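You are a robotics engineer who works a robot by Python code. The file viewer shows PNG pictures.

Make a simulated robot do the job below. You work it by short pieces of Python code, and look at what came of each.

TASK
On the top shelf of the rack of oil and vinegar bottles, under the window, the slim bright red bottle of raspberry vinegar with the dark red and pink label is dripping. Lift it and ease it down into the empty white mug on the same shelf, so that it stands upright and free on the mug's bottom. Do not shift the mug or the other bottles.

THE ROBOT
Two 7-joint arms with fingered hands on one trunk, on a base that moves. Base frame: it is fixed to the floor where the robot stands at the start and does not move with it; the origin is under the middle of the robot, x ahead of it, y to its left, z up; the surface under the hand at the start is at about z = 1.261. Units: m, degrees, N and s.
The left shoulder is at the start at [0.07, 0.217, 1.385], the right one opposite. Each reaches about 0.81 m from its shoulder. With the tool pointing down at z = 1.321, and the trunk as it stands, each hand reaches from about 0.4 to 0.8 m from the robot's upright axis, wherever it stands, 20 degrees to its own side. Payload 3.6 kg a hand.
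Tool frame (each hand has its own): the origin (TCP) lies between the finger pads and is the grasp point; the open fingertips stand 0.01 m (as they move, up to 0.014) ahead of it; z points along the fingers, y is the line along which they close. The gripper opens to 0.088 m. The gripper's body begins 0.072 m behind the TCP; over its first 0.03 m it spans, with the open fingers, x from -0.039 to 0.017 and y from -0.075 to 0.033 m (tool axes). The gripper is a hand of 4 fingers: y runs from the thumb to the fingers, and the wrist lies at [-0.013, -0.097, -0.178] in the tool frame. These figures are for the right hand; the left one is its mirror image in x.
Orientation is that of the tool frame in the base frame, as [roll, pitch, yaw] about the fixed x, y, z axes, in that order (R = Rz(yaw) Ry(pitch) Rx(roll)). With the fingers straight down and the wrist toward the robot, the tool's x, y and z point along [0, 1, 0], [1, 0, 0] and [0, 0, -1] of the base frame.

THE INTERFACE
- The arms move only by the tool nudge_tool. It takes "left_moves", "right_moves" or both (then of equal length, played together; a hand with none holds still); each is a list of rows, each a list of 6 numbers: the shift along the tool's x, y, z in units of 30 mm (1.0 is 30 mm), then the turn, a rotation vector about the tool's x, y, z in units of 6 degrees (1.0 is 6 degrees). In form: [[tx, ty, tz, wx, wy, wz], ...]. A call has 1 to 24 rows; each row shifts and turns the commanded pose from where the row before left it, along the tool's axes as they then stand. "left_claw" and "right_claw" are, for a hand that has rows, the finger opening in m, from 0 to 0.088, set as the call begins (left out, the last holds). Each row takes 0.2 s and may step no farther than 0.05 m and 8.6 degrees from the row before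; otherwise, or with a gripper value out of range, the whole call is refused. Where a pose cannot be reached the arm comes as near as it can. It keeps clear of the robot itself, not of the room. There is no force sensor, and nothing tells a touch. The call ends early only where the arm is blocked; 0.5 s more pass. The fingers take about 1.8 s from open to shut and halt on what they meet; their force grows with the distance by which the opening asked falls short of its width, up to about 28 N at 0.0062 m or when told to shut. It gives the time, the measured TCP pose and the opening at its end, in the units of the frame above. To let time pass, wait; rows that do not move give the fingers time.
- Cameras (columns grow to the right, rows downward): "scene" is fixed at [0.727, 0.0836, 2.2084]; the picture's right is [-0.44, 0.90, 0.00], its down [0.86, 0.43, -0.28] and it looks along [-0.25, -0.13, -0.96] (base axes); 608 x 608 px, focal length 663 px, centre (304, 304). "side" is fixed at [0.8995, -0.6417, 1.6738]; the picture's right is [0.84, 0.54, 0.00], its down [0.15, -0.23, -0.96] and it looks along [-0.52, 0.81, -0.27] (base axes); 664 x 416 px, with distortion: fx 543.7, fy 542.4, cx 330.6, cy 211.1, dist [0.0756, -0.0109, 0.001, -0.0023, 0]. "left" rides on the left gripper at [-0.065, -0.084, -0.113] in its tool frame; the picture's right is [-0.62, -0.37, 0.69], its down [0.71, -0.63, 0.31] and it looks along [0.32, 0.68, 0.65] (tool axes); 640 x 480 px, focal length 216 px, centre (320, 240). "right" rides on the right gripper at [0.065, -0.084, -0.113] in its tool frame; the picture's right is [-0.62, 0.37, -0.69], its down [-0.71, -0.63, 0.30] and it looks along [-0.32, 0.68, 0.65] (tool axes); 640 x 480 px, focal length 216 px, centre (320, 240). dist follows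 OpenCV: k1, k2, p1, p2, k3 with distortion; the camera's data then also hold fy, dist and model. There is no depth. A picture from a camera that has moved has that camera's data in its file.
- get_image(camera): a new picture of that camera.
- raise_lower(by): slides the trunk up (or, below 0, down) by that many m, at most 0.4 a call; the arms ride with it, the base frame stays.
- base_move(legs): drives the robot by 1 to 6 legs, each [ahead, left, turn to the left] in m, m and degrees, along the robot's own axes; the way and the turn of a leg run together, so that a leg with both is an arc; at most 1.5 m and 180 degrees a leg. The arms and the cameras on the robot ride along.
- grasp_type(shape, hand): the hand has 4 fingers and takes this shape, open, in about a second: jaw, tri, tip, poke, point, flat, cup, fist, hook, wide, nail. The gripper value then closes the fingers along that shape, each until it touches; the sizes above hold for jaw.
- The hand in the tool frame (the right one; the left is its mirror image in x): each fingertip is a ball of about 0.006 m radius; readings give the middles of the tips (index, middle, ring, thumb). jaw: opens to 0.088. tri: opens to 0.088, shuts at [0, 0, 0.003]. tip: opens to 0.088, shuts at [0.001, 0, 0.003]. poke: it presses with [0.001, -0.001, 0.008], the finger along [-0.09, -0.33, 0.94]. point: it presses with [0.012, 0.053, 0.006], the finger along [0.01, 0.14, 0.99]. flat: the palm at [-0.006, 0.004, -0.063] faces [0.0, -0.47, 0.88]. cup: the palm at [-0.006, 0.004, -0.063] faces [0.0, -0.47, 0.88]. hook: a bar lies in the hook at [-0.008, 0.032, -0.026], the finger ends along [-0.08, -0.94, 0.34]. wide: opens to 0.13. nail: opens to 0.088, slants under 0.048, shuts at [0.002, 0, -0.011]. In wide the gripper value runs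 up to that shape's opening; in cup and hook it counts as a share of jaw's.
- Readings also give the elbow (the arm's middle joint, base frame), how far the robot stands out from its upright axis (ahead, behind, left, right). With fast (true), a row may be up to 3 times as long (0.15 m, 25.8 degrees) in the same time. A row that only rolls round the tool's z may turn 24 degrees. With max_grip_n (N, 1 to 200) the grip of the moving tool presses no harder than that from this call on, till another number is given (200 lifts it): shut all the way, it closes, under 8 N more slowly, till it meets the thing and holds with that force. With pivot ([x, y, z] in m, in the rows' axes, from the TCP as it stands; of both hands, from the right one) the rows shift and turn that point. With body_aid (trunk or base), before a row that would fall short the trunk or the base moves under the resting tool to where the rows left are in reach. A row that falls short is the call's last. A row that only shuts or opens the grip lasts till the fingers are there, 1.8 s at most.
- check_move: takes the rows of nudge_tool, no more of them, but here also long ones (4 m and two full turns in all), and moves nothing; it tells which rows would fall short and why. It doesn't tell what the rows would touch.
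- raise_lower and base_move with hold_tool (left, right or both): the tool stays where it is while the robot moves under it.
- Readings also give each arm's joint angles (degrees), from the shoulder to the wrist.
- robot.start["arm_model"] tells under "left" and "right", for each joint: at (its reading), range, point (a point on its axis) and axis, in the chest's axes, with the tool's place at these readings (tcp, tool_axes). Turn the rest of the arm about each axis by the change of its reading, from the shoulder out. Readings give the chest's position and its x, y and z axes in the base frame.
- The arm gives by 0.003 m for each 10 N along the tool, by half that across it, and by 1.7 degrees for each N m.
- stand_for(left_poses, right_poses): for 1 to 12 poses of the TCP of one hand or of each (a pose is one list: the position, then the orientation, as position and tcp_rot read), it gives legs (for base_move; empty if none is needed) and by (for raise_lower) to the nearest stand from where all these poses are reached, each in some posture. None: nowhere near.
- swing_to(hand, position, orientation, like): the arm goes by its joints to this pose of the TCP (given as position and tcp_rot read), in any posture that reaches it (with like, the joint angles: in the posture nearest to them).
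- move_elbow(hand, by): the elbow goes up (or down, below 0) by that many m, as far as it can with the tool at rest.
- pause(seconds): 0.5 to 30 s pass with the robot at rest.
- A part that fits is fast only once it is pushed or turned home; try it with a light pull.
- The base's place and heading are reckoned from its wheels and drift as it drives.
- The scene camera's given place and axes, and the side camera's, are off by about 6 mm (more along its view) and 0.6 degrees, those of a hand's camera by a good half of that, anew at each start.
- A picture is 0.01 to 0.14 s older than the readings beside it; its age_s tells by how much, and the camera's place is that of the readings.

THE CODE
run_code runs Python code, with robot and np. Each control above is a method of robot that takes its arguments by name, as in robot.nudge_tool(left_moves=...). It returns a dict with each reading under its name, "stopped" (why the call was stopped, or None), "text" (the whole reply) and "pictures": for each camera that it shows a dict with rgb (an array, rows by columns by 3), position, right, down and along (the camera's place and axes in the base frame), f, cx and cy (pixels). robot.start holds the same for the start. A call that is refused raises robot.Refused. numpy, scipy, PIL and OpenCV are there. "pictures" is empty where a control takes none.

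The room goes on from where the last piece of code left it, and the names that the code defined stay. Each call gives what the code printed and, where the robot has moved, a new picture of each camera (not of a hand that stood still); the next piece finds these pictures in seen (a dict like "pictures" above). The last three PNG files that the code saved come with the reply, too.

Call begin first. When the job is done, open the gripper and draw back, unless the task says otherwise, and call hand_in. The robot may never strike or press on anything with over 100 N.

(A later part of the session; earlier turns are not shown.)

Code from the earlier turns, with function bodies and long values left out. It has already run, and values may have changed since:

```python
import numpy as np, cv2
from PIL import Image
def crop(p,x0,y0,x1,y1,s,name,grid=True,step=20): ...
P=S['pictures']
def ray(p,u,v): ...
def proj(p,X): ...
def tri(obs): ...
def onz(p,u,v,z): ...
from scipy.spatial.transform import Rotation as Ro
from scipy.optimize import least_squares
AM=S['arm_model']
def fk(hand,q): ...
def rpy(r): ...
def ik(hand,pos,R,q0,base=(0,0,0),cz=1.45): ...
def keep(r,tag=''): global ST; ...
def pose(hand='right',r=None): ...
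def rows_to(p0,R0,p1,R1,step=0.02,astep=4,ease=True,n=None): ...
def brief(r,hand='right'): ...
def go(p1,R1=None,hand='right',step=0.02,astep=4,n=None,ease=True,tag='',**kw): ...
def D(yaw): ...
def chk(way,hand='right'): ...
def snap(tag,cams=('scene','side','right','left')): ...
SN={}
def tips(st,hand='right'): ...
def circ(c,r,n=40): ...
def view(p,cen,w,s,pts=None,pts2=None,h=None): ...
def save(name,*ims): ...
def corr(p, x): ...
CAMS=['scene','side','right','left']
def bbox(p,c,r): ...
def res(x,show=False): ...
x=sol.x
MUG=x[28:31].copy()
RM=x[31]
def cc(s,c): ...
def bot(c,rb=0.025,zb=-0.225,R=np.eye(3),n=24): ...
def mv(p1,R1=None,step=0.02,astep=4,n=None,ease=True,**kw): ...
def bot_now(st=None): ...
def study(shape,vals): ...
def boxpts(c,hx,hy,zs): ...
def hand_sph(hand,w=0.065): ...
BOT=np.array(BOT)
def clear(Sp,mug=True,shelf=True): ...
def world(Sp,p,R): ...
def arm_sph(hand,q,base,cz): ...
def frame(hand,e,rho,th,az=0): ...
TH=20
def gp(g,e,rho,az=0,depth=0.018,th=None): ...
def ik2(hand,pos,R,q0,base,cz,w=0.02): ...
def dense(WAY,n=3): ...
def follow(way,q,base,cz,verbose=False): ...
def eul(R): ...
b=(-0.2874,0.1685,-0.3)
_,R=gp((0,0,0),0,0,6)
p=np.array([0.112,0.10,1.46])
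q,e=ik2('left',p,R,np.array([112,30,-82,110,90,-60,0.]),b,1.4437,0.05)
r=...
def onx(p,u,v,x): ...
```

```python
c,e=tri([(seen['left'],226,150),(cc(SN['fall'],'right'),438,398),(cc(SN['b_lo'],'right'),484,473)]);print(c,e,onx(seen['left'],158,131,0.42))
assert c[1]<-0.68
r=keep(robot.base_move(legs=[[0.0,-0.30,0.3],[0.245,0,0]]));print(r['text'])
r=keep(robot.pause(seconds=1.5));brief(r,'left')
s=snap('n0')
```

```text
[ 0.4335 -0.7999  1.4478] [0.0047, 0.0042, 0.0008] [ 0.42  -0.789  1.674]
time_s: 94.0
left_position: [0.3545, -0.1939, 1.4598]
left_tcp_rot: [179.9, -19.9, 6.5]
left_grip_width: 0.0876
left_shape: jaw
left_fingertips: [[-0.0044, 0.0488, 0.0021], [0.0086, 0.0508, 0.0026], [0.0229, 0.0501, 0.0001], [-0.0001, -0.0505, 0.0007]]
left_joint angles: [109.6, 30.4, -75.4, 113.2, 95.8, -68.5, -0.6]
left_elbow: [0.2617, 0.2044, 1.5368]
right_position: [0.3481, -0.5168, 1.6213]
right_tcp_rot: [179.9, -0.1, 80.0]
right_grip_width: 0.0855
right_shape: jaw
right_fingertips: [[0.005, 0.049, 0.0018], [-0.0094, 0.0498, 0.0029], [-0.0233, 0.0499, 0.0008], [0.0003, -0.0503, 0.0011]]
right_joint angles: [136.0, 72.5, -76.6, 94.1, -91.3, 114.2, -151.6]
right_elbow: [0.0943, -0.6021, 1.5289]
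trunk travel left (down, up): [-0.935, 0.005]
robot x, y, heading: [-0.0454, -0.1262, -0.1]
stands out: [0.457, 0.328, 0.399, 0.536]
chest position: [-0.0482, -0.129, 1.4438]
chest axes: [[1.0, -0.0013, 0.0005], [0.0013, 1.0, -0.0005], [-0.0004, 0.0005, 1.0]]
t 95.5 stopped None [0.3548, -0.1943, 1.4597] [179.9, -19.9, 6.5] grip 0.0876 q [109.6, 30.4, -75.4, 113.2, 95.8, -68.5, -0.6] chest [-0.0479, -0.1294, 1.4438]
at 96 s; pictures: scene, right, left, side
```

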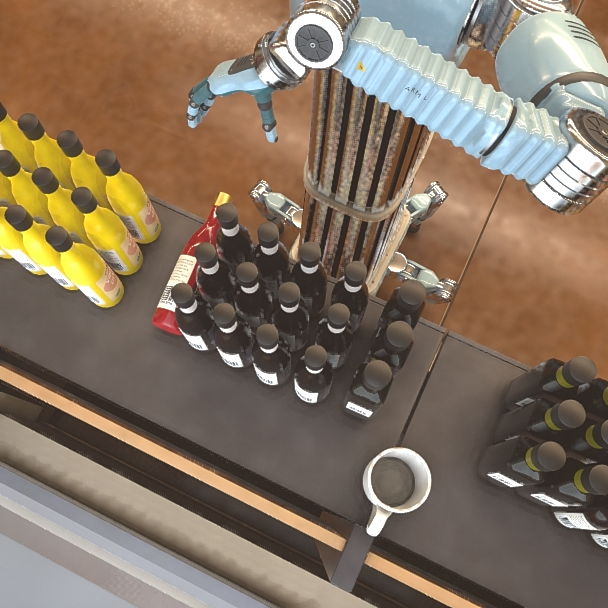

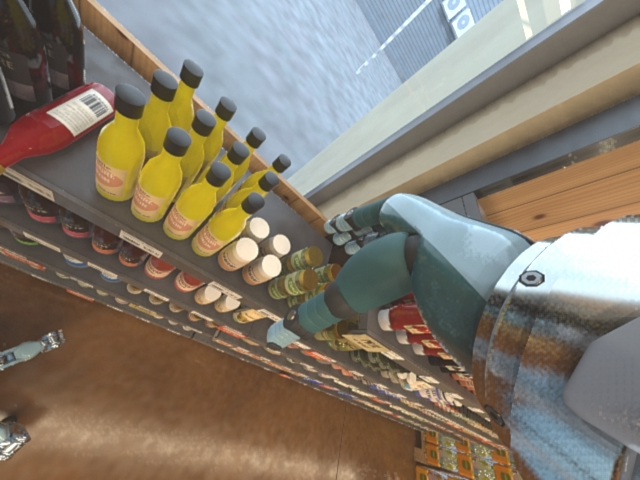

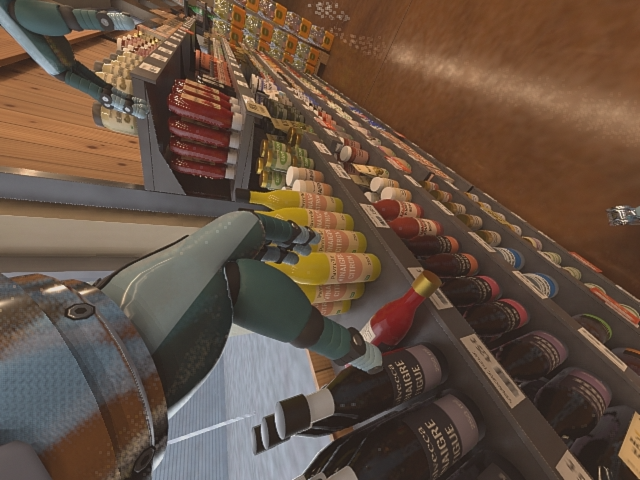

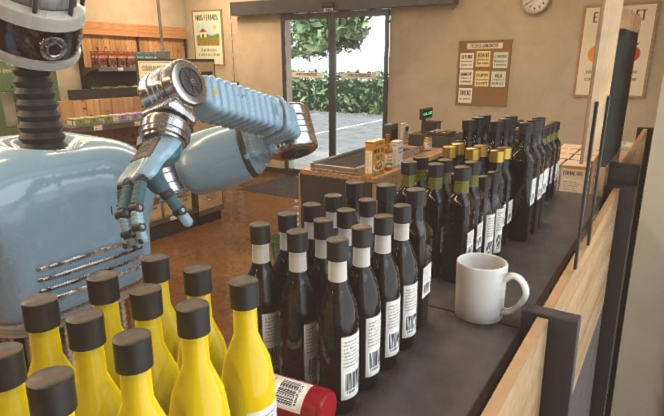

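```python
PROF=np.array([[0,0.025],[0.125,0.025],[0.13,0.0243],[0.14,0.023],[0.15,0.0208],[0.16,0.0167],[0.17,0.0126],[0.18,0.011],[0.202,0.011],[0.2025,0.0128],[0.224,0.0128]])
def rad(s): return np.interp(s,PROF[:,0],PROF[:,1])
def bsph(g,a,sg=0.13):
    ss=np.linspace(0.01,0.215,14);return np.c_[np.array(g)+np.outer(ss-sg,a),rad(ss)+0.002*(ss<0.02)]
CL=[np.array(ST['left_position']),rpy(ST['left_tcp_rot'])]
def spline(way,dp=0.02,da=5,ease=True):
    V=np.array([np.r_[w[0],w[1:]] for w in way],float)
    fine=[]
    for a,b in zip(V[:-1],V[1:]):
        fine+=[a*(1-t)+b*t for t in np.linspace(0,1,30,endpoint=False)]
    fine=np.array(fine+[V[-1]])
    Ps=[gp(v[:3],*v[3:]) for v in fine]
    c=[0]+[max(np.linalg.norm(b[0]-a[0])/dp,np.degrees(Ro.from_matrix(a[1].T@b[1]).magnitude())/da) for a,b in zip(Ps[:-1],Ps[1:])]
    c=np.cumsum(c)+np.arange(len(c))*1e-9;n=int(np.ceil(c[-1]))+2
    w=np.ones(n);w[0]=w[-1]=0.3;w[1]=w[-2]=0.7;u=np.r_[0,np.cumsum(w)];u*=c[-1]/u[-1]
    return np.array([np.interp(u,c,fine[:,k]) for k in range(fine.shape[1])]).T
def poses_rows(p0,R0,poses):
    rows=[]
    for p,R in poses:
        rows.append([float(x) for x in np.r_[R0.T@(p-p0)/0.03,np.degrees(Ro.from_matrix(R0.T@R).as_rotvec())/6]]);p0,R0=p,R
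    return rows
def audit(V,q,w=0.045,withb=True,every=1):
    b=(*ST['chest position'][:2],0);cz=ST['chest position'][2]
    for i,v in enumerate(V):
        p,R=gp(v[:3],*v[3:]);q,e=ik2('left',p,R,q,b,cz)
        if i%every and i!=len(V)-1:continue
        A,el=arm_sph('left',q,b,cz);a=frame('left',v[3],v[4],TH,v[5])[1]
        ch=clear(world(hand_sph('left',w),p,R))
        print(v[:3].round(3),v[3:].round(0),q.round(0),'arm',clear(A,mug=False)['bot'][0],'hand',ch['bot'][:2],ch['shelf'],ch['mug'],'bottle',clear(bsph(v[:3],a))['bot'][0] if withb else '')
    return q
UP=[((0.43,-0.222,1.29),0,0,6),((0.43,-0.223,1.33),0,0,4),((0.415,-0.226,1.42),10,0,0),((0.42,-0.226,1.50),40,20,0),((0.44,-0.226,1.55),70,65,0),((0.47,-0.226,1.57),90,110,0)]
V=spline(UP);print(len(V))
q=audit(V,np.array(ST['left_joint angles']),every=2)
```

```text
38
[ 0.43  -0.222  1.29 ] [0. 0. 6.] [ 92.  25. -92. 104.  75. -50.  -6.] arm 30 hand (15, 51) 1 335 bottle 15
[ 0.43  -0.222  1.31 ] [0. 0. 5.] [ 93.  25. -90. 104.  78. -52.  -8.] arm 36 hand (13, 51) 20 339 bottle 18
[ 0.427 -0.224  1.349] [2. 0. 3.] [ 96.  25. -86. 101.  87. -56. -13.] arm 36 hand (19, 40) 59 348 bottle 22
[ 0.42  -0.225  1.388] [6. 0. 1.] [ 98.  23. -81.  97.  95. -61. -17.] arm 52 hand (22, 22) 98 360 bottle 26
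[ 0.415 -0.226  1.424] [11.  1.  0.] [ 99.  21. -77.  92. 103. -67. -20.] arm 73 hand (25, 21) 135 370 bottle 27
[ 0.417 -0.226  1.446] [20.  6.  0.] [ 97.  21. -74.  88. 110. -68. -19.] arm 69 hand (28, 19) 155 357 bottle 27
[ 0.418 -0.226  1.467] [28. 12.  0.] [ 96.  21. -71.  84. 116. -69. -17.] arm 66 hand (35, 22) 175 346 bottle 28
[ 0.419 -0.226  1.489] [36. 17.  0.] [ 95.  20. -68.  81. 121. -69. -13.] arm 64 hand (36, 21) 196 337 bottle 30
[ 0.422 -0.226  1.505] [43. 24.  0.] [ 93.  22. -66.  81. 123. -66.  -8.] arm 58 hand (37, 19) 211 325 bottle 31
[ 0.425 -0.226  1.514] [48. 32.  0.] [ 91.  24. -65.  85. 124. -59.  -1.] arm 55 hand (39, 19) 220 312 bottle 31
[ 0.429 -0.226  1.523] [54. 40.  0.] [ 90.  27. -65.  89. 124. -51.   7.] arm 51 hand (43, 18) 230 305 bottle 30
[ 0.433 -0.226  1.532] [59. 49.  0.] [ 90.  30. -67.  93. 122. -43.  17.] arm 54 hand (47, 18) 241 304 bottle 29
[ 0.436 -0.226  1.541] [65. 57.  0.] [ 93.  33. -71.  97. 118. -35.  30.] arm 64 hand (53, 18) 252 309 bottle 28
[ 0.44  -0.226  1.55 ] [70. 65.  0.] [ 99.  36. -77. 101. 111. -27.  49.] arm 76 hand (59, 18) 263 321 bottle 28
[ 0.446 -0.226  1.554] [74. 74.  0.] [107.  38. -86. 105.  91. -20.  78.] arm 85 hand (63, 38) 266 334 bottle 29
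[ 0.452 -0.226  1.558] [78. 83.  0.] [105.  37. -82. 108.  67. -27. 107.] arm 98 hand (65, 38) 268 353 bottle 29
[ 0.458 -0.226  1.562] [82. 92.  0.] [104.  35. -80. 110.  55. -38. 124.] arm 113 hand (67, 37) 271 374 bottle 30
[ 0.464 -0.226  1.566] [ 86. 101.   0.] [106.  32. -79. 110.  50. -49. 134.] arm 129 hand (70, 36) 272 397 bottle 31
[ 0.469 -0.226  1.569] [ 89. 109.   0.] [108.  29. -79. 108.  49. -58. 141.] arm 140 hand (71, 25) 274 400 bottle 33
[ 0.47  -0.226  1.57 ] [ 90. 110.   0.] [108.  28. -79. 108.  49. -59. 142.] arm 141 hand (72, 25) 274 400 bottle 33
at 96 s; pictures: none, as the robot has not moved
```

```python
CUR=None
def play(poses,check=True,**kw):
    rows=poses_rows(*CL,poses)
    for i in range(0,len(rows),24):
        if check:
            c=robot.check_move(left_moves=rows[i:i+24])['text']
            if 'every row is in reach' not in c: print(c);raise RuntimeError('reach')
        r=keep(robot.nudge_tool(left_moves=rows[i:i+24],**kw))
        if r['stopped']: print(r['text']);raise RuntimeError('stopped')
        CL[0],CL[1]=poses[min(i+24,len(rows))-1]
    brief(r,'left');p,R=pose('left',r)
    print('   err mm',((p-CL[0])*1000).round(1),'deg',np.degrees(Ro.from_matrix(R@CL[1].T).as_rotvec()).round(1),'elbow',r['left_elbow']);return r
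def line(p1,R1=None,n=None,dp=0.02,da=5):
    p0,R0=CL;R1=R0 if R1 is None else R1;p1=np.array(p1,float);rv=Ro.from_matrix(R0.T@R1).as_rotvec()
    if n is None:n=max(2,int(np.ceil(1.5*max(np.linalg.norm(p1-p0)/dp,np.degrees(np.linalg.norm(rv))/da))))
    s=np.linspace(0,1,n+1)[1:];s=3*s**2-2*s**3
    return [(p0+(p1-p0)*t,R0@Ro.from_rotvec(rv*t).as_matrix()) for t in s]
def way(W,**k): return [gp(v[:3],*v[3:]) for v in spline(W,**k)[1:]]
r=play(line(*gp((0.40,-0.226,1.44),10,0,0)));s=snap('r1')
r=play(way([((0.40,-0.226,1.44),10,0,0)]+UP[3:],da=6.5));s=snap('r2')
```

```text
t 97.1 stopped None [0.4015, -0.2259, 1.421] [179.9, -9.9, 0.0] grip 0.0876 q [100.8, 21.8, -76.4, 95.6, 102.4, -68.1, -16.5] chest [-0.0465, -0.1284, 1.444]
   err mm [-1.6  0.1 -1.3] deg [-0.1  0.1 -0. ] elbow [0.2869, 0.1646, 1.5009]
t 102.3 stopped None [0.4747, -0.242, 1.5639] [-179.6, 69.8, 110.1] grip 0.0876 q [114.8, 28.9, -85.6, 108.2, 52.0, -55.8, 145.5] chest [-0.0468, -0.1282, 1.4442]
   err mm [-1.1 -0.1  0.1] deg [ 0.1  0.2 -0.3] elbow [0.2537, 0.1973, 1.5535]
at 102 s; pictures: scene, left, side
```

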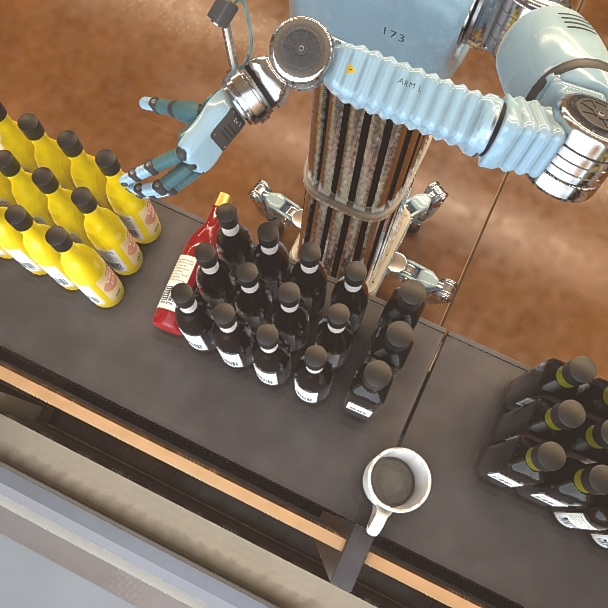

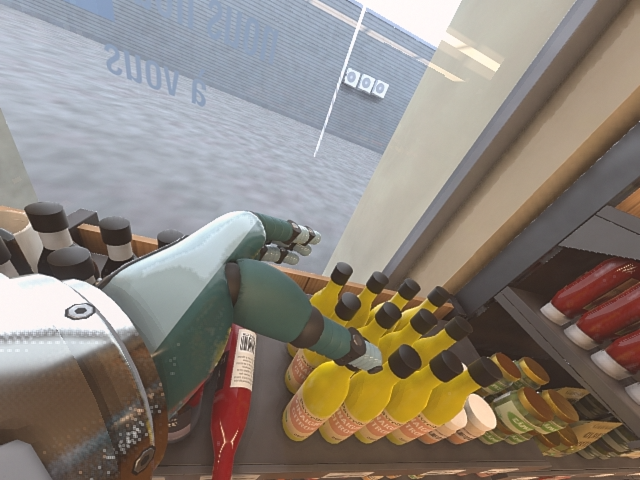

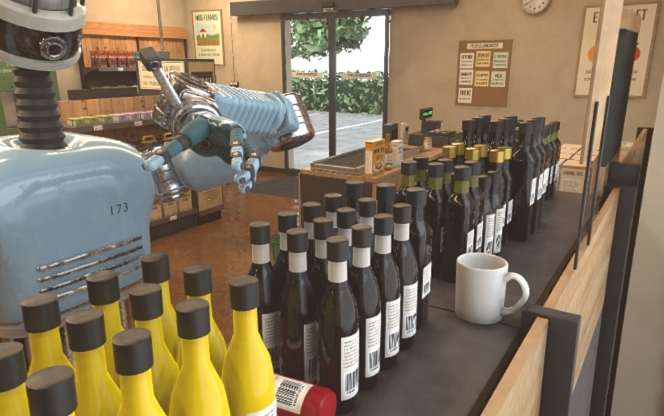

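```python
LANE=[((0.47,-0.226,1.57),90,110,0),((0.62,-0.226,1.57),90,120,0),((0.668,-0.18,1.565),90,124,0),((0.668,0.10,1.565),90,138,0),((0.655,0.185,1.56),90,141,0)]
q=audit(spline(LANE,dp=0.025),np.array(ST['left_joint angles']),every=3)
r=play(way(LANE[:3],dp=0.025));s=snap('r3')
r=play(way(LANE[2:],dp=0.025));s=snap('r4')
T=tips(s['st'],'left')
HS=world(hand_sph('left',0.088),*pose('left'))
save('a.png',view(cc(s,'scene'),(410,420),260,3,T,HS[:,:3]),view(cc(s,'side'),(440,160),260,3,T,HS[:,:3]))
```

```text
[ 0.47  -0.226  1.57 ] [ 90. 110.   0.] [115.  29. -86. 108.  52. -56. 146.] arm 147 hand (72, 25) 274 400 bottle 33
[ 0.518 -0.226  1.57 ] [ 90. 113.   0.] [114.  25. -87.  98.  51. -53. 143.] arm 120 hand (71, 24) 274 384 bottle 34
[ 0.591 -0.226  1.57 ] [ 90. 118.   0.] [112.  17. -89.  81.  51. -49. 139.] arm 92 hand (72, 24) 274 367 bottle 33
[ 0.651 -0.196  1.567] [ 90. 123.   0.] [110.  13. -90.  67.  53. -45. 133.] arm 74 hand (73, 37) 271 336 bottle 34
[ 0.668 -0.131  1.565] [ 90. 126.   0.] [110.  21. -91.  70.  53. -45. 132.] arm 70 hand (73, 38) 269 284 bottle 33
[ 0.668 -0.057  1.565] [ 90. 130.   0.] [110.  31. -91.  77.  53. -45. 131.] arm 63 hand (73, 38) 269 237 bottle 37
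[0.668 0.016 1.565] [ 90. 134.   0.] [110.  40. -92.  80.  54. -45. 128.] arm 59 hand (68, 52) 269 201 bottle 33
[0.668 0.089 1.565] [ 90. 137.   0.] [111.  48. -92.  81.  56. -44. 124.] arm 68 hand (63, 39) 269 179 bottle 43
[0.659 0.161 1.561] [ 90. 140.   0.] [111.  56. -92.  82.  60. -42. 118.] arm 92 hand (79, 52) 266 171 bottle 50
[0.655 0.185 1.56 ] [ 90. 141.   0.] [111.  58. -92.  82.  61. -41. 115.] arm 86 hand (85, 36) 264 170 bottle 63
t 105.0 stopped None [0.6775, -0.1959, 1.5586] [-179.2, 69.8, 124.9] grip 0.0876 q [109.2, 13.2, -90.4, 63.5, 53.7, -44.1, 130.6] chest [-0.0466, -0.1286, 1.4449]
   err mm [ 0.  -1.9 -0.2] deg [0.  0.3 0.1] elbow [0.2852, 0.1248, 1.5366]
t 108.7 stopped None [0.668, 0.1726, 1.5549] [-179.9, 70.2, 140.9] grip 0.0876 q [110.3, 58.6, -91.5, 82.4, 60.9, -40.7, 115.1] chest [-0.047, -0.1284, 1.4462]
   err mm [-0.1 -1.8  1.1] deg [-0.2 -0.1 -0.2] elbow [0.1862, 0.3098, 1.5039]
at 109 s; pictures: scene, left, side, a.png
```

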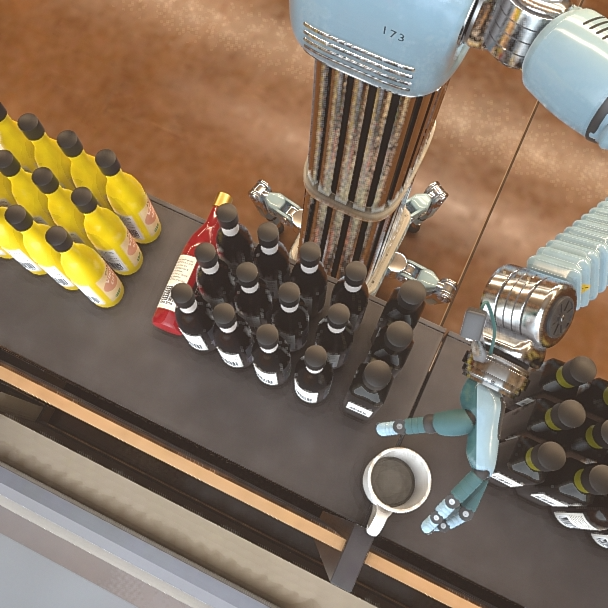

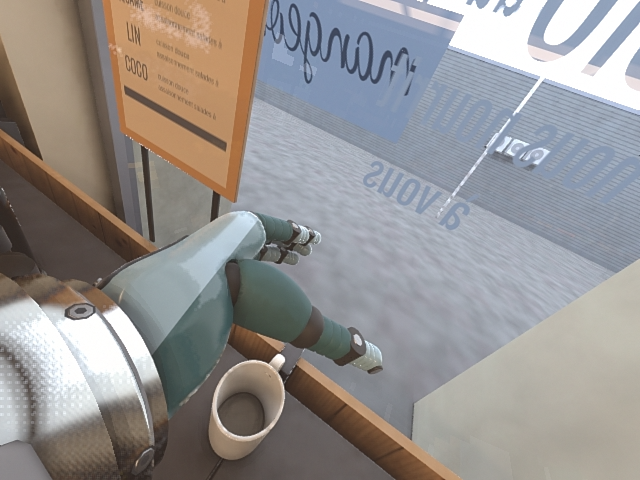

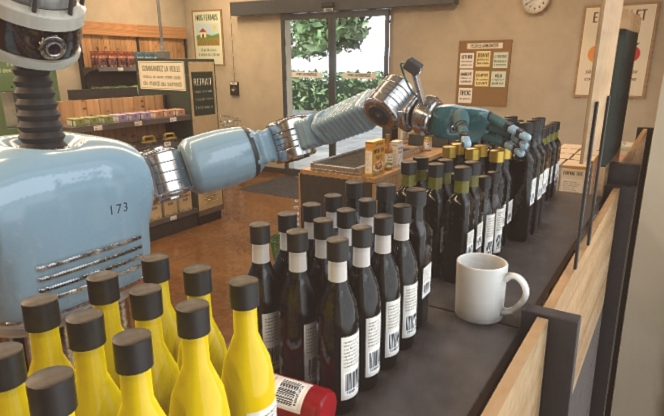

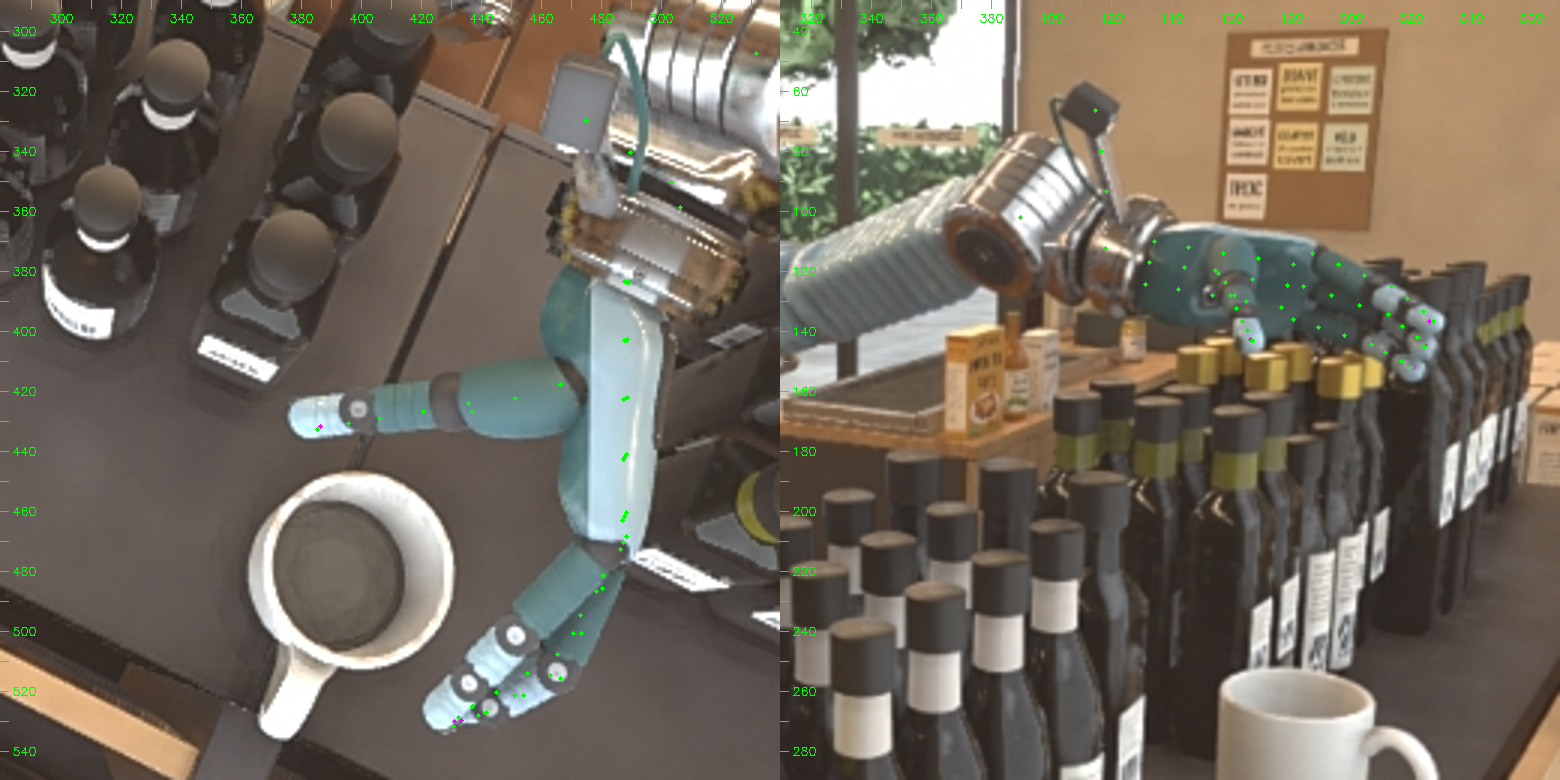

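```python
r=play(line(*gp((0.656,0.190,1.46),90,141,0),dp=0.015));s=snap('r5')
def tipgrid(tags,cam,idx,w=40,sc=6):
    rowsI=[]
    for i in idx:
        ims=[]
        for t in tags:
            p=cc(SN[t],cam);T=tips(SN[t]['st'],'left');c=proj(p,T[i])[0];print(t,cam,i,c.round(1));ims.append(view(p,c,w,sc,T[[i]]))
        rowsI.append(np.hstack(ims))
    return np.vstack(rowsI)
tags=['n0','r1','r2','r3','r4','r5']
Image.fromarray(tipgrid(tags,'scene',[3,0])).save('a.png')
Image.fromarray(tipgrid(tags,'side',[3,0,2])).save('b.png')
mp=circ(MUG,RM)
save('c.png',view(cc(SN['r4'],'left'),(247,405),128,4,None,mp),view(cc(s,'left'),proj(cc(s,'left'),MUG)[0],128,4,None,mp),view(cc(s,'left'),(335,295),170,3,tips(s['st'],'left')) [:512,:510].repeat(1,0) if False else np.pad(view(cc(s,'left'),(335,295),170,3,tips(s['st'],'left')),((0,2),(0,0),(0,0))))
```

```text
t 111.4 stopped None [0.6679, 0.178, 1.4531] [-179.9, 70.2, 141.0] grip 0.0876 q [102.5, 63.5, -96.8, 88.9, 45.3, -31.8, 130.4] chest [-0.0466, -0.1284, 1.4463]
   err mm [-1.2 -1.4 -0.7] deg [-0.2 -0.1 -0.1] elbow [0.1701, 0.3195, 1.474]
n0 scene 3 [274.  138.3]
r1 scene 3 [236.3 175.5]
r2 scene 3 [146.8 104.2]
r3 scene 3 [ 75.9 276.1]
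r4 scene 3 [386.4 431.5]
r5 scene 3 [380.  442.3]
n0 scene 0 [203.9 113.9]
r1 scene 0 [173.  144.1]
r2 scene 0 [126.6 182.2]
r3 scene 0 [ 75.8 368.6]
r4 scene 0 [430.9 529.9]
r5 scene 0 [418.4 527.9]
n0 side 3 [190.6 222.3]
r1 side 3 [203.3 262.8]
r2 side 3 [153.3 166.4]
r3 side 3 [335.1 187.9]
r4 side 3 [466.4 142.6]
r5 side 3 [463.5 208.7]
n0 side 0 [133.2 245.5]
r1 side 0 [136.7 290.7]
r2 side 0 [239.5 167.5]
r3 side 0 [441.8 184. ]
r4 side 0 [526.1 136.8]
r5 side 0 [520.8 201.4]
n0 side 2 [147.3 239.8]
r1 side 2 [151.  290.6]
r2 side 2 [246.  188.6]
r3 side 2 [439.2 206.6]
r4 side 2 [520.6 152.1]
r5 side 2 [515.7 214.8]
at 111 s; pictures: scene, left, side, a.png, b.png, c.png
```

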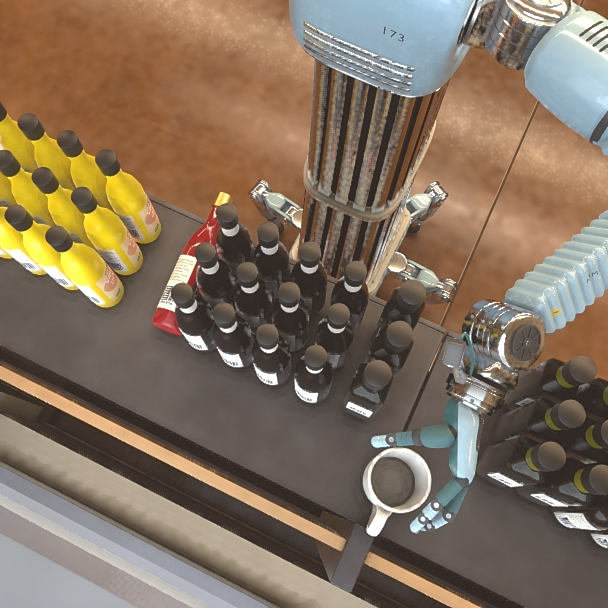

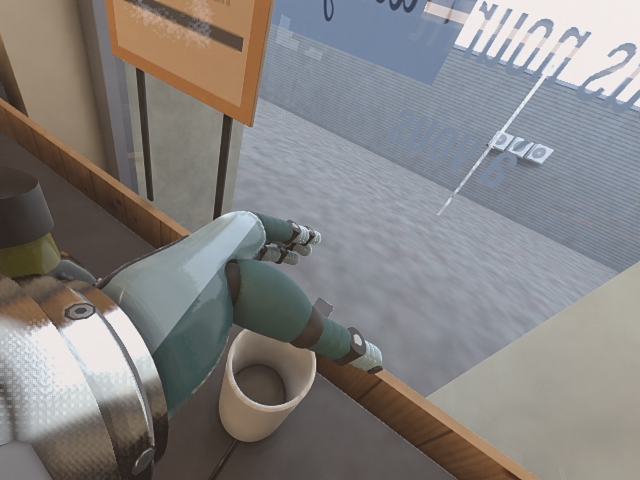

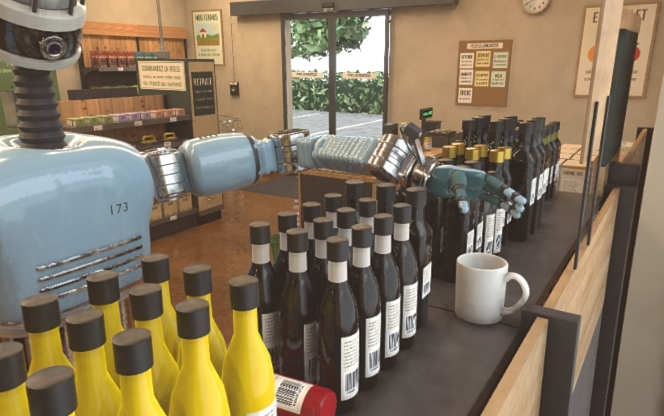

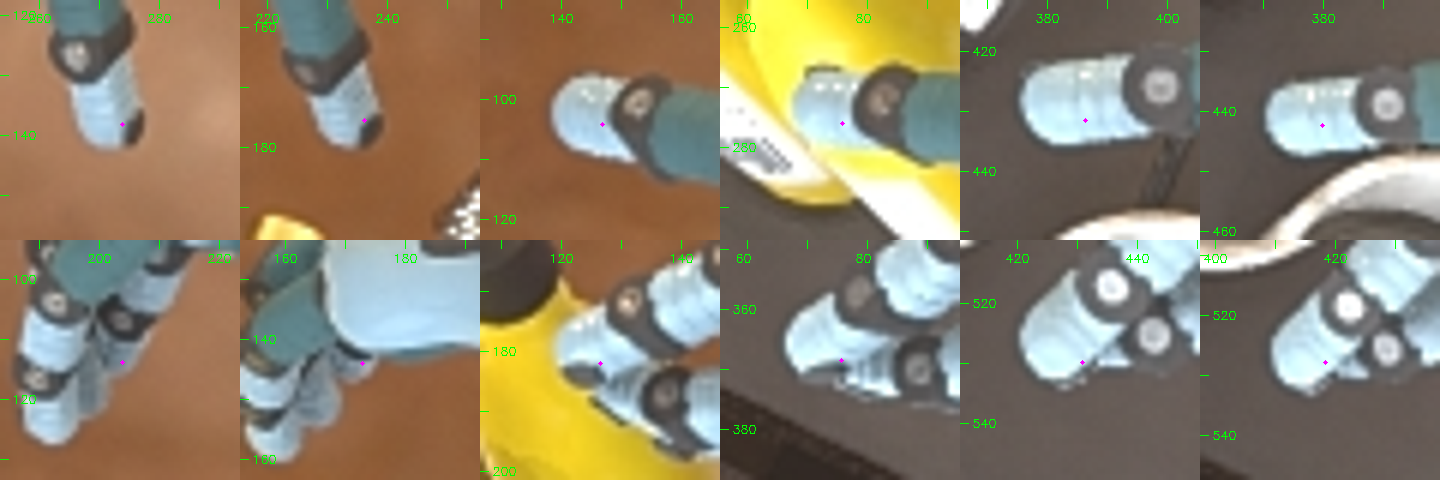

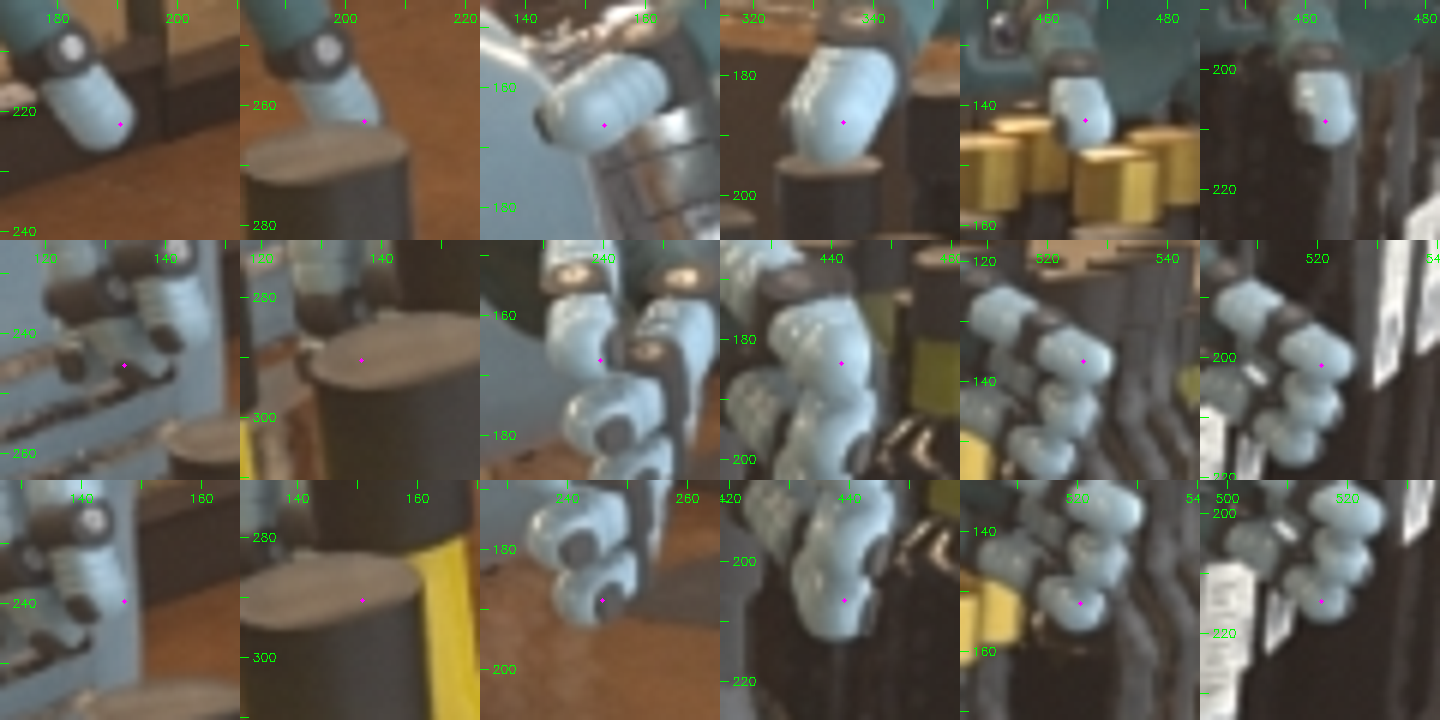

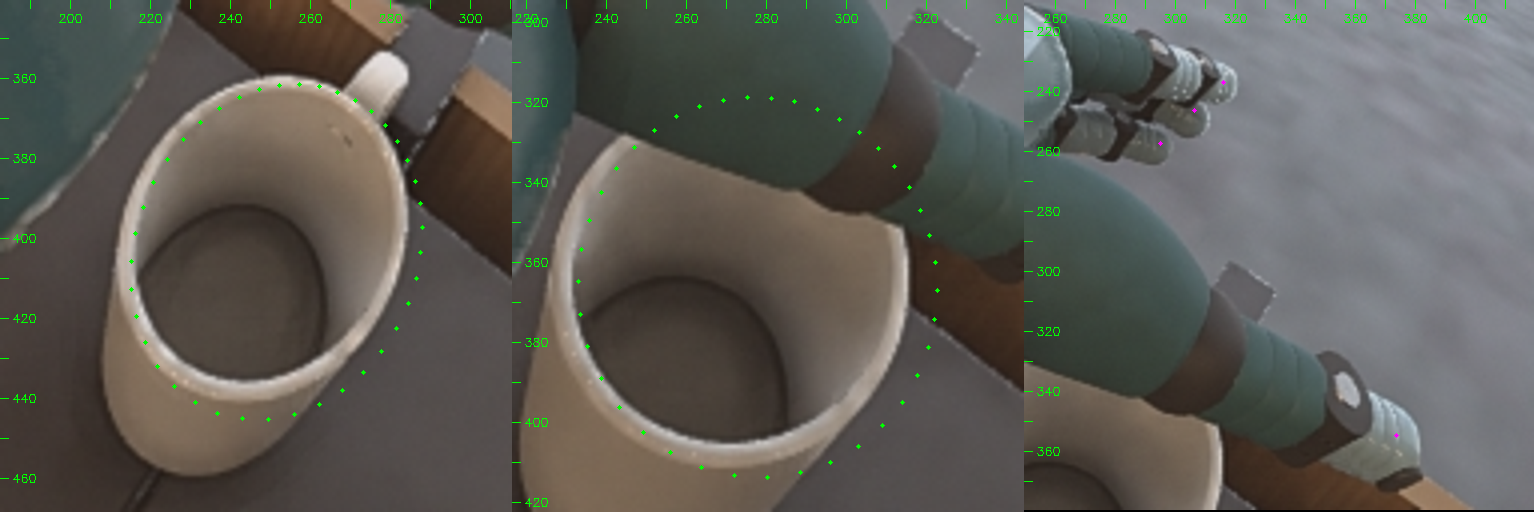

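```python
tip2=[('n0','scene',3,271.8,137.5),('r1','scene',3,234,175.7),('r2','scene',3,143.8,102.3),('r3','scene',3,73.5,273.5),('r4','scene',3,382,428.7),('r5','scene',3,376,441.3),
('n0','scene',0,202.5,112),('r2','scene',0,123.8,179),('r3','scene',0,72.3,365.5),('r4','scene',0,426.8,527),('r5','scene',0,414.8,526.5),
('n0','side',3,188,222),('r2','side',3,150,165),('r3','side',3,333,188),('r4','side',3,466.5,143),('r5','side',3,464,208.5),
('r2','side',0,236.5,165.5),('r4','side',0,526.5,136.8),('r5','side',0,521.8,200.5),('r2','side',2,243.5,187.5),('r3','side',2,437,207),('r4','side',2,520.3,153),('r5','side',2,515.5,214.5)]
for t in['r3','r4','r5']:tip2+=[(t,'left',0,315,237.5),(t,'left',1,305,249),(t,'left',2,293.5,258.5),(t,'left',3,372.5,358.5)]
mug2=[('r4','left',211.3,284.3,359,441),('r5','left',226.8,315.7,np.nan,411.3)]
def tf(p,E):
    R=Ro.from_rotvec([0,0,E[2]]).as_matrix();q=dict(p);q['position']=R@p['position']+[E[0],E[1],0]
    for k in('right','down','along'):q[k]=R@p[k]
    return q
def tfp(X,E): return np.array(X)@Ro.from_rotvec([0,0,E[2]]).as_matrix().T+[E[0],E[1],0]
def res2(x,show=False):
    out=list(res(x[:35]));off={c:x[6*i:6*i+6] for i,c in enumerate(CAMS)};E=x[35:38]  # old frame -> new frame
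    def cam(t,c):
        p=corr(SN[t][c],off[c]);return tf(p,E) if c in('scene','side') else p
    for t,c,i,u,v in tip2:
        e=proj(cam(t,c),tips(SN[t]['st'],'left')[i])[0]-[u,v];out+=list(e/(1.3 if c!='left' else 2.0))
        if show:print(t,c,i,e.round(1),end=' | ')
    for t,c,*b in mug2:
        e=np.nan_to_num(bbox(cam(t,c),tfp(x[28:31],E),x[31])-b);out+=list(e/1.3)
        if show:print('mug',t,e.round(1))
    return np.array(out)
sol=least_squares(res2,np.r_[x[:35],0,0,0],x_scale=0.001);X2=sol.x;res2(X2,True)
sd=np.sqrt(np.diag(np.linalg.inv(sol.jac.T@sol.jac)))
OFF2={c:X2[6*i:6*i+6] for i,c in enumerate(CAMS)};E2=X2[35:38]
for c in CAMS:print(c,(OFF2[c][:3]*1000).round(1),np.degrees(OFF2[c][3:]).round(2))
print('E',E2.round(4),'mug old',X2[28:32].round(4),'new',tfp(X2[28:31],E2).round(4),'cap',X2[24:28].round(4))
def c2(s,c):
    p=corr(s[c],OFF2[c]);return tf(p,E2) if c in('scene','side') else p
MUG_OLD=MUG.copy();MUG=tfp(X2[28:31],E2);BOT_OLD=BOT.copy();BOT[:,:2]=tfp(np.c_[BOT_OLD[:,:2],0*BOT_OLD[:,0]],E2)[:,:2]
print(BOT[[0,12]].round(4))
r=play(line(*gp((0.655,0.185,1.57),90,141,0)))
r=play(way([((0.655,0.185,1.57),90,141,0),((0.56,-0.02,1.59),90,125,0),((0.47,-0.226,1.57),90,110,0)],dp=0.03))
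r=play(way(UP[3:][::-1]+[((0.40,-0.22,1.44),10,0,0)],da=6.5));s=snap('r6')
```

```text
n0 scene 3 [-0.2 -0.3] | r1 scene 3 [-0.1 -1.5] | r2 scene 3 [0.8 0.1] | r3 scene 3 [-0.5 -0.1] | r4 scene 3 [0.2 0.6] | r5 scene 3 [ 0.2 -0.7] | n0 scene 0 [-0.7  0.6] | r2 scene 0 [0.2 1. ] | r3 scene 0 [0.1 0.2] | r4 scene 0 [-0.5  0.5] | r5 scene 0 [-0.6 -0.5] | n0 side 3 [ 0.4 -0.6] | r2 side 3 [0.1 0.4] | r3 side 3 [-0.8  0.1] | r4 side 3 [-0.3 -0.4] | r5 side 3 [-1.1  0.5] | r2 side 0 [0.1 1.5] | r4 side 0 [-0.2  0.2] | r5 side 0 [-1.1  1.4] | r2 side 2 [-0.4  0.7] | r3 side 2 [0.1 0.4] | r4 side 2 [ 0.4 -0.7] | r5 side 2 [-0.   0.8] | r3 left 0 [-0.7  1.1] | r3 left 1 [-0.1 -1.2] | r3 left 2 [0.1 0.2] | r3 left 3 [-1.9 -0.4] | r4 left 0 [-0.5 -0.1] | r4 left 1 [ 0.  -2.3] | r4 left 2 [ 0.1 -0.8] | r4 left 3 [-1.1 -1. ] | r5 left 0 [0.4 1.2] | r5 left 1 [ 0.9 -1.1] | r5 left 2 [1.  0.3] | r5 left 3 [0.4 0. ] | mug r4 [-0.1 -0.5  0.6  1.1]
mug r5 [0.6 1.3 0.  0.1]
scene [  2.    3.5 -10.4] [-0.06  0.1  -0.08]
side [ 1.1 -1.3 -2.6] [-0.08 -0.01  0.2 ]
right [ 0.4  4.7 -0.3] [-0.37 -0.21 -0.09]
left [-2.1 -5.6  1.3] [-0.38 -0.18 -0.29]
E [-0.0002  0.0019  0.0036] mug old [0.6557 0.1861 1.3559 0.0401] new [0.6548 0.1904 1.3559] cap [ 0.6194 -0.2312  1.4853  0.0128]
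[[ 0.4796 -0.3043  0.028   1.486 ]
 [ 0.4723 -0.1399  0.0265  1.478 ]]
t 113.6 stopped None [0.6668, 0.1739, 1.5637] [-179.9, 70.1, 140.8] grip 0.0876 q [112.2, 58.3, -92.6, 81.6, 62.7, -41.1, 114.1] chest [-0.0465, -0.1278, 1.4458]
   err mm [-1.3 -0.5 -0.1] deg [-0.1 -0.1 -0.3] elbow [0.1852, 0.3097, 1.5088]
t 117.7 stopped None [0.4755, -0.2434, 1.5643] [180.0, 70.0, 110.2] grip 0.0876 q [117.0, 28.8, -87.6, 108.1, 52.3, -54.8, 147.1] chest [-0.047, -0.1273, 1.4438]
   err mm [-0.3 -1.5  0.5] deg [0.  0.  0.2] elbow [0.2559, 0.1955, 1.5591]
t 122.9 stopped None [0.4018, -0.2222, 1.4227] [-179.9, -10.0, -0.2] grip 0.0874 q [102.5, 23.1, -78.4, 96.3, 104.3, -66.7, -17.3] chest [-0.0469, -0.1285, 1.4471]
   err mm [-1.3 -2.2  0.4] deg [ 0.1 -0.  -0.2] elbow [0.2832, 0.1725, 1.5088]
at 123 s; pictures: scene, left, side
```

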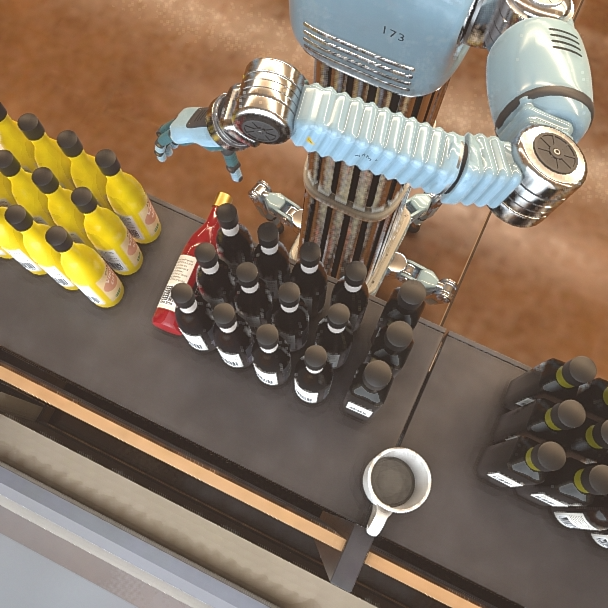

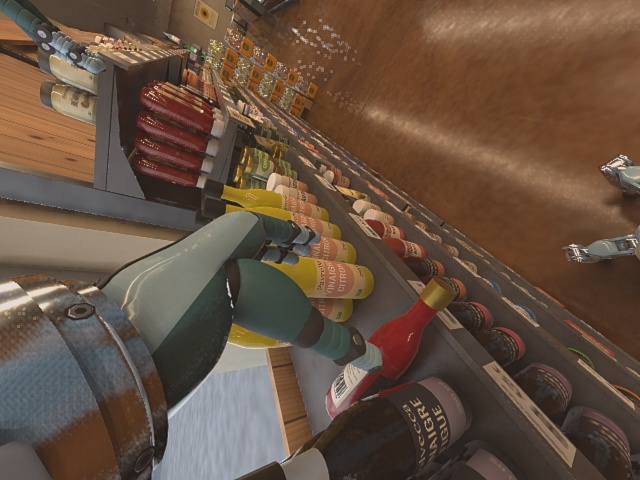

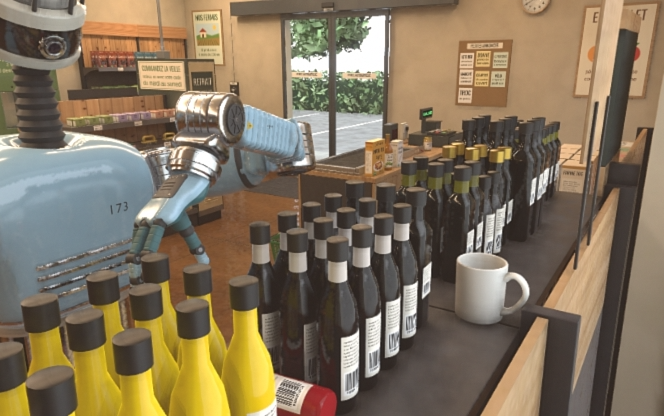

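```python
def bpts(b,a,ss=(0.0,0.06,0.125,0.15,0.175,0.202,0.224),n=14):
    a=np.array(a)/np.linalg.norm(a);u=np.cross(a,[0.3,0.8,0.5]);u/=np.linalg.norm(u);v=np.cross(a,u);t=np.linspace(0,2*np.pi,n,endpoint=False)
    return np.vstack([np.array(b)+a*s_+(rad(s_) if s_!=0.202 else 0.0128)*(np.outer(np.cos(t),u)+np.outer(np.sin(t),v)) for s_ in ss])
def sil(p,b,a):
    # silhouette points of the bottle
    a=np.array(a)/np.linalg.norm(a);out=[]
    for s_ in np.r_[np.arange(0.005,0.2,0.012),0.204,0.222]:
        c=np.array(b)+a*s_;w=np.cross(a,c-p['position']);w/=np.linalg.norm(w);out+=[c+w*rad(s_),c-w*rad(s_)]
    return np.vstack([out,bpts(b,a,(0.0,0.224),12)])
B0=tfp([0.6037,-0.1957,1.287],E2);C0=tfp([0.3814,-0.2189,1.287],E2);A0=(C0-B0)/np.linalg.norm(C0-B0);print(B0,C0,np.linalg.norm(C0-B0))
s=SN['r6']
save('a.png',view(c2(s,'left'),(395,345),160,5,None,sil(c2(s,'left'),B0,A0)),view(c2(s,'scene'),(192,262),160,5,None,sil(c2(s,'scene'),B0,A0)))
save('b.png',view(c2(SN['r2'],'left'),(235,400),160,5,None,sil(c2(SN['r2'],'left'),B0,A0)),view(c2(s,'side'),(300,376),80,10,None,sil(c2(s,'side'),B0,A0)))
camT=np.array([0.065,-0.084,-0.113]);bb=(*ST['chest position'][:2],0);cz=ST['chest position'][2]
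qr=np.array(ST['right_joint angles']);rgr=np.array(AM['right']['range']);TG=np.array([0.44,-0.22,1.30])
for yaw in(70,90,110):
  for pit in(30,50):
    R=Ro.from_euler('z',yaw-90,degrees=True).as_matrix()@Ro.from_euler('y',-pit,degrees=True).as_matrix()@D(90)
    for p in([0.33,-0.42,1.36],[0.33,-0.42,1.42]):
        p=np.array(p);cam={'position':p+R@camT,'right':R@[-0.62,0.37,-0.69],'down':R@[-0.71,-0.63,0.30],'along':R@[-0.32,0.68,0.65],'f':216,'cx':320,'cy':240}
        q,e=ik2('right',p,R,qr,bb,cz);print(yaw,pit,p,proj(cam,TG)[0].round(),cam['position'].round(2),q.round(),round(e,1))
```

```text
[ 0.60422513 -0.19157117  1.287     ] [ 0.38201112 -0.21558084  1.287     ] 0.2235073376871551
70 30 [ 0.33 -0.42  1.36] [-17.  45.] [ 0.23 -0.31  1.42] [  47.   89.  -31.  141. -133.   83. -109.] 102.8
70 30 [ 0.33 -0.42  1.42] [-58. 118.] [ 0.23 -0.31  1.48] [  67.   88.  -34.  141. -120.   92. -115.] 81.6
70 50 [ 0.33 -0.42  1.36] [-89.  38.] [ 0.22 -0.31  1.37] [ -38.  144.   18.  141. -161.   99.  -40.] 131.6
70 50 [ 0.33 -0.42  1.42] [-209.  114.] [ 0.22 -0.31  1.43] [  50.   76.  -29.  141. -155.   92. -113.] 133.0
90 30 [ 0.33 -0.42  1.36] [127. 107.] [ 0.2  -0.36  1.42] [  70.  119.  -64.  141. -106.   31. -143.] 84.9
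90 30 [ 0.33 -0.42  1.42] [ 91. 150.] [ 0.2  -0.36  1.48] [  84.  115.  -56.  141.  -96.   51. -145.] 68.0
90 50 [ 0.33 -0.42  1.36] [ 78. 130.] [ 0.19 -0.36  1.37] [ 117.  136. -127.  141. -124.    5. -169.] 99.7
90 50 [ 0.33 -0.42  1.42] [ 17. 176.] [ 0.19 -0.36  1.43] [  91.  126.  -82.  141. -108.   13. -154.] 104.6
110 30 [ 0.33 -0.42  1.36] [201. 151.] [ 0.19 -0.4   1.42] [  79.  118.  -74.  141.  -90.   27. -169.] 55.9
110 30 [ 0.33 -0.42  1.42] [171. 181.] [ 0.19 -0.4   1.48] [ 143.  118. -109.  141.  -90.   63. -169.] 37.2
110 50 [ 0.33 -0.42  1.36] [158. 182.] [ 0.18 -0.41  1.37] [  60.  131.  -84.  141. -121.  -27. -152.] 46.1
110 50 [ 0.33 -0.42  1.42] [116. 215.] [ 0.18 -0.41  1.43] [  53.  139.  -65.  141. -124.  -26. -132.] 50.2
at 123 s; pictures: a.png, b.png
```

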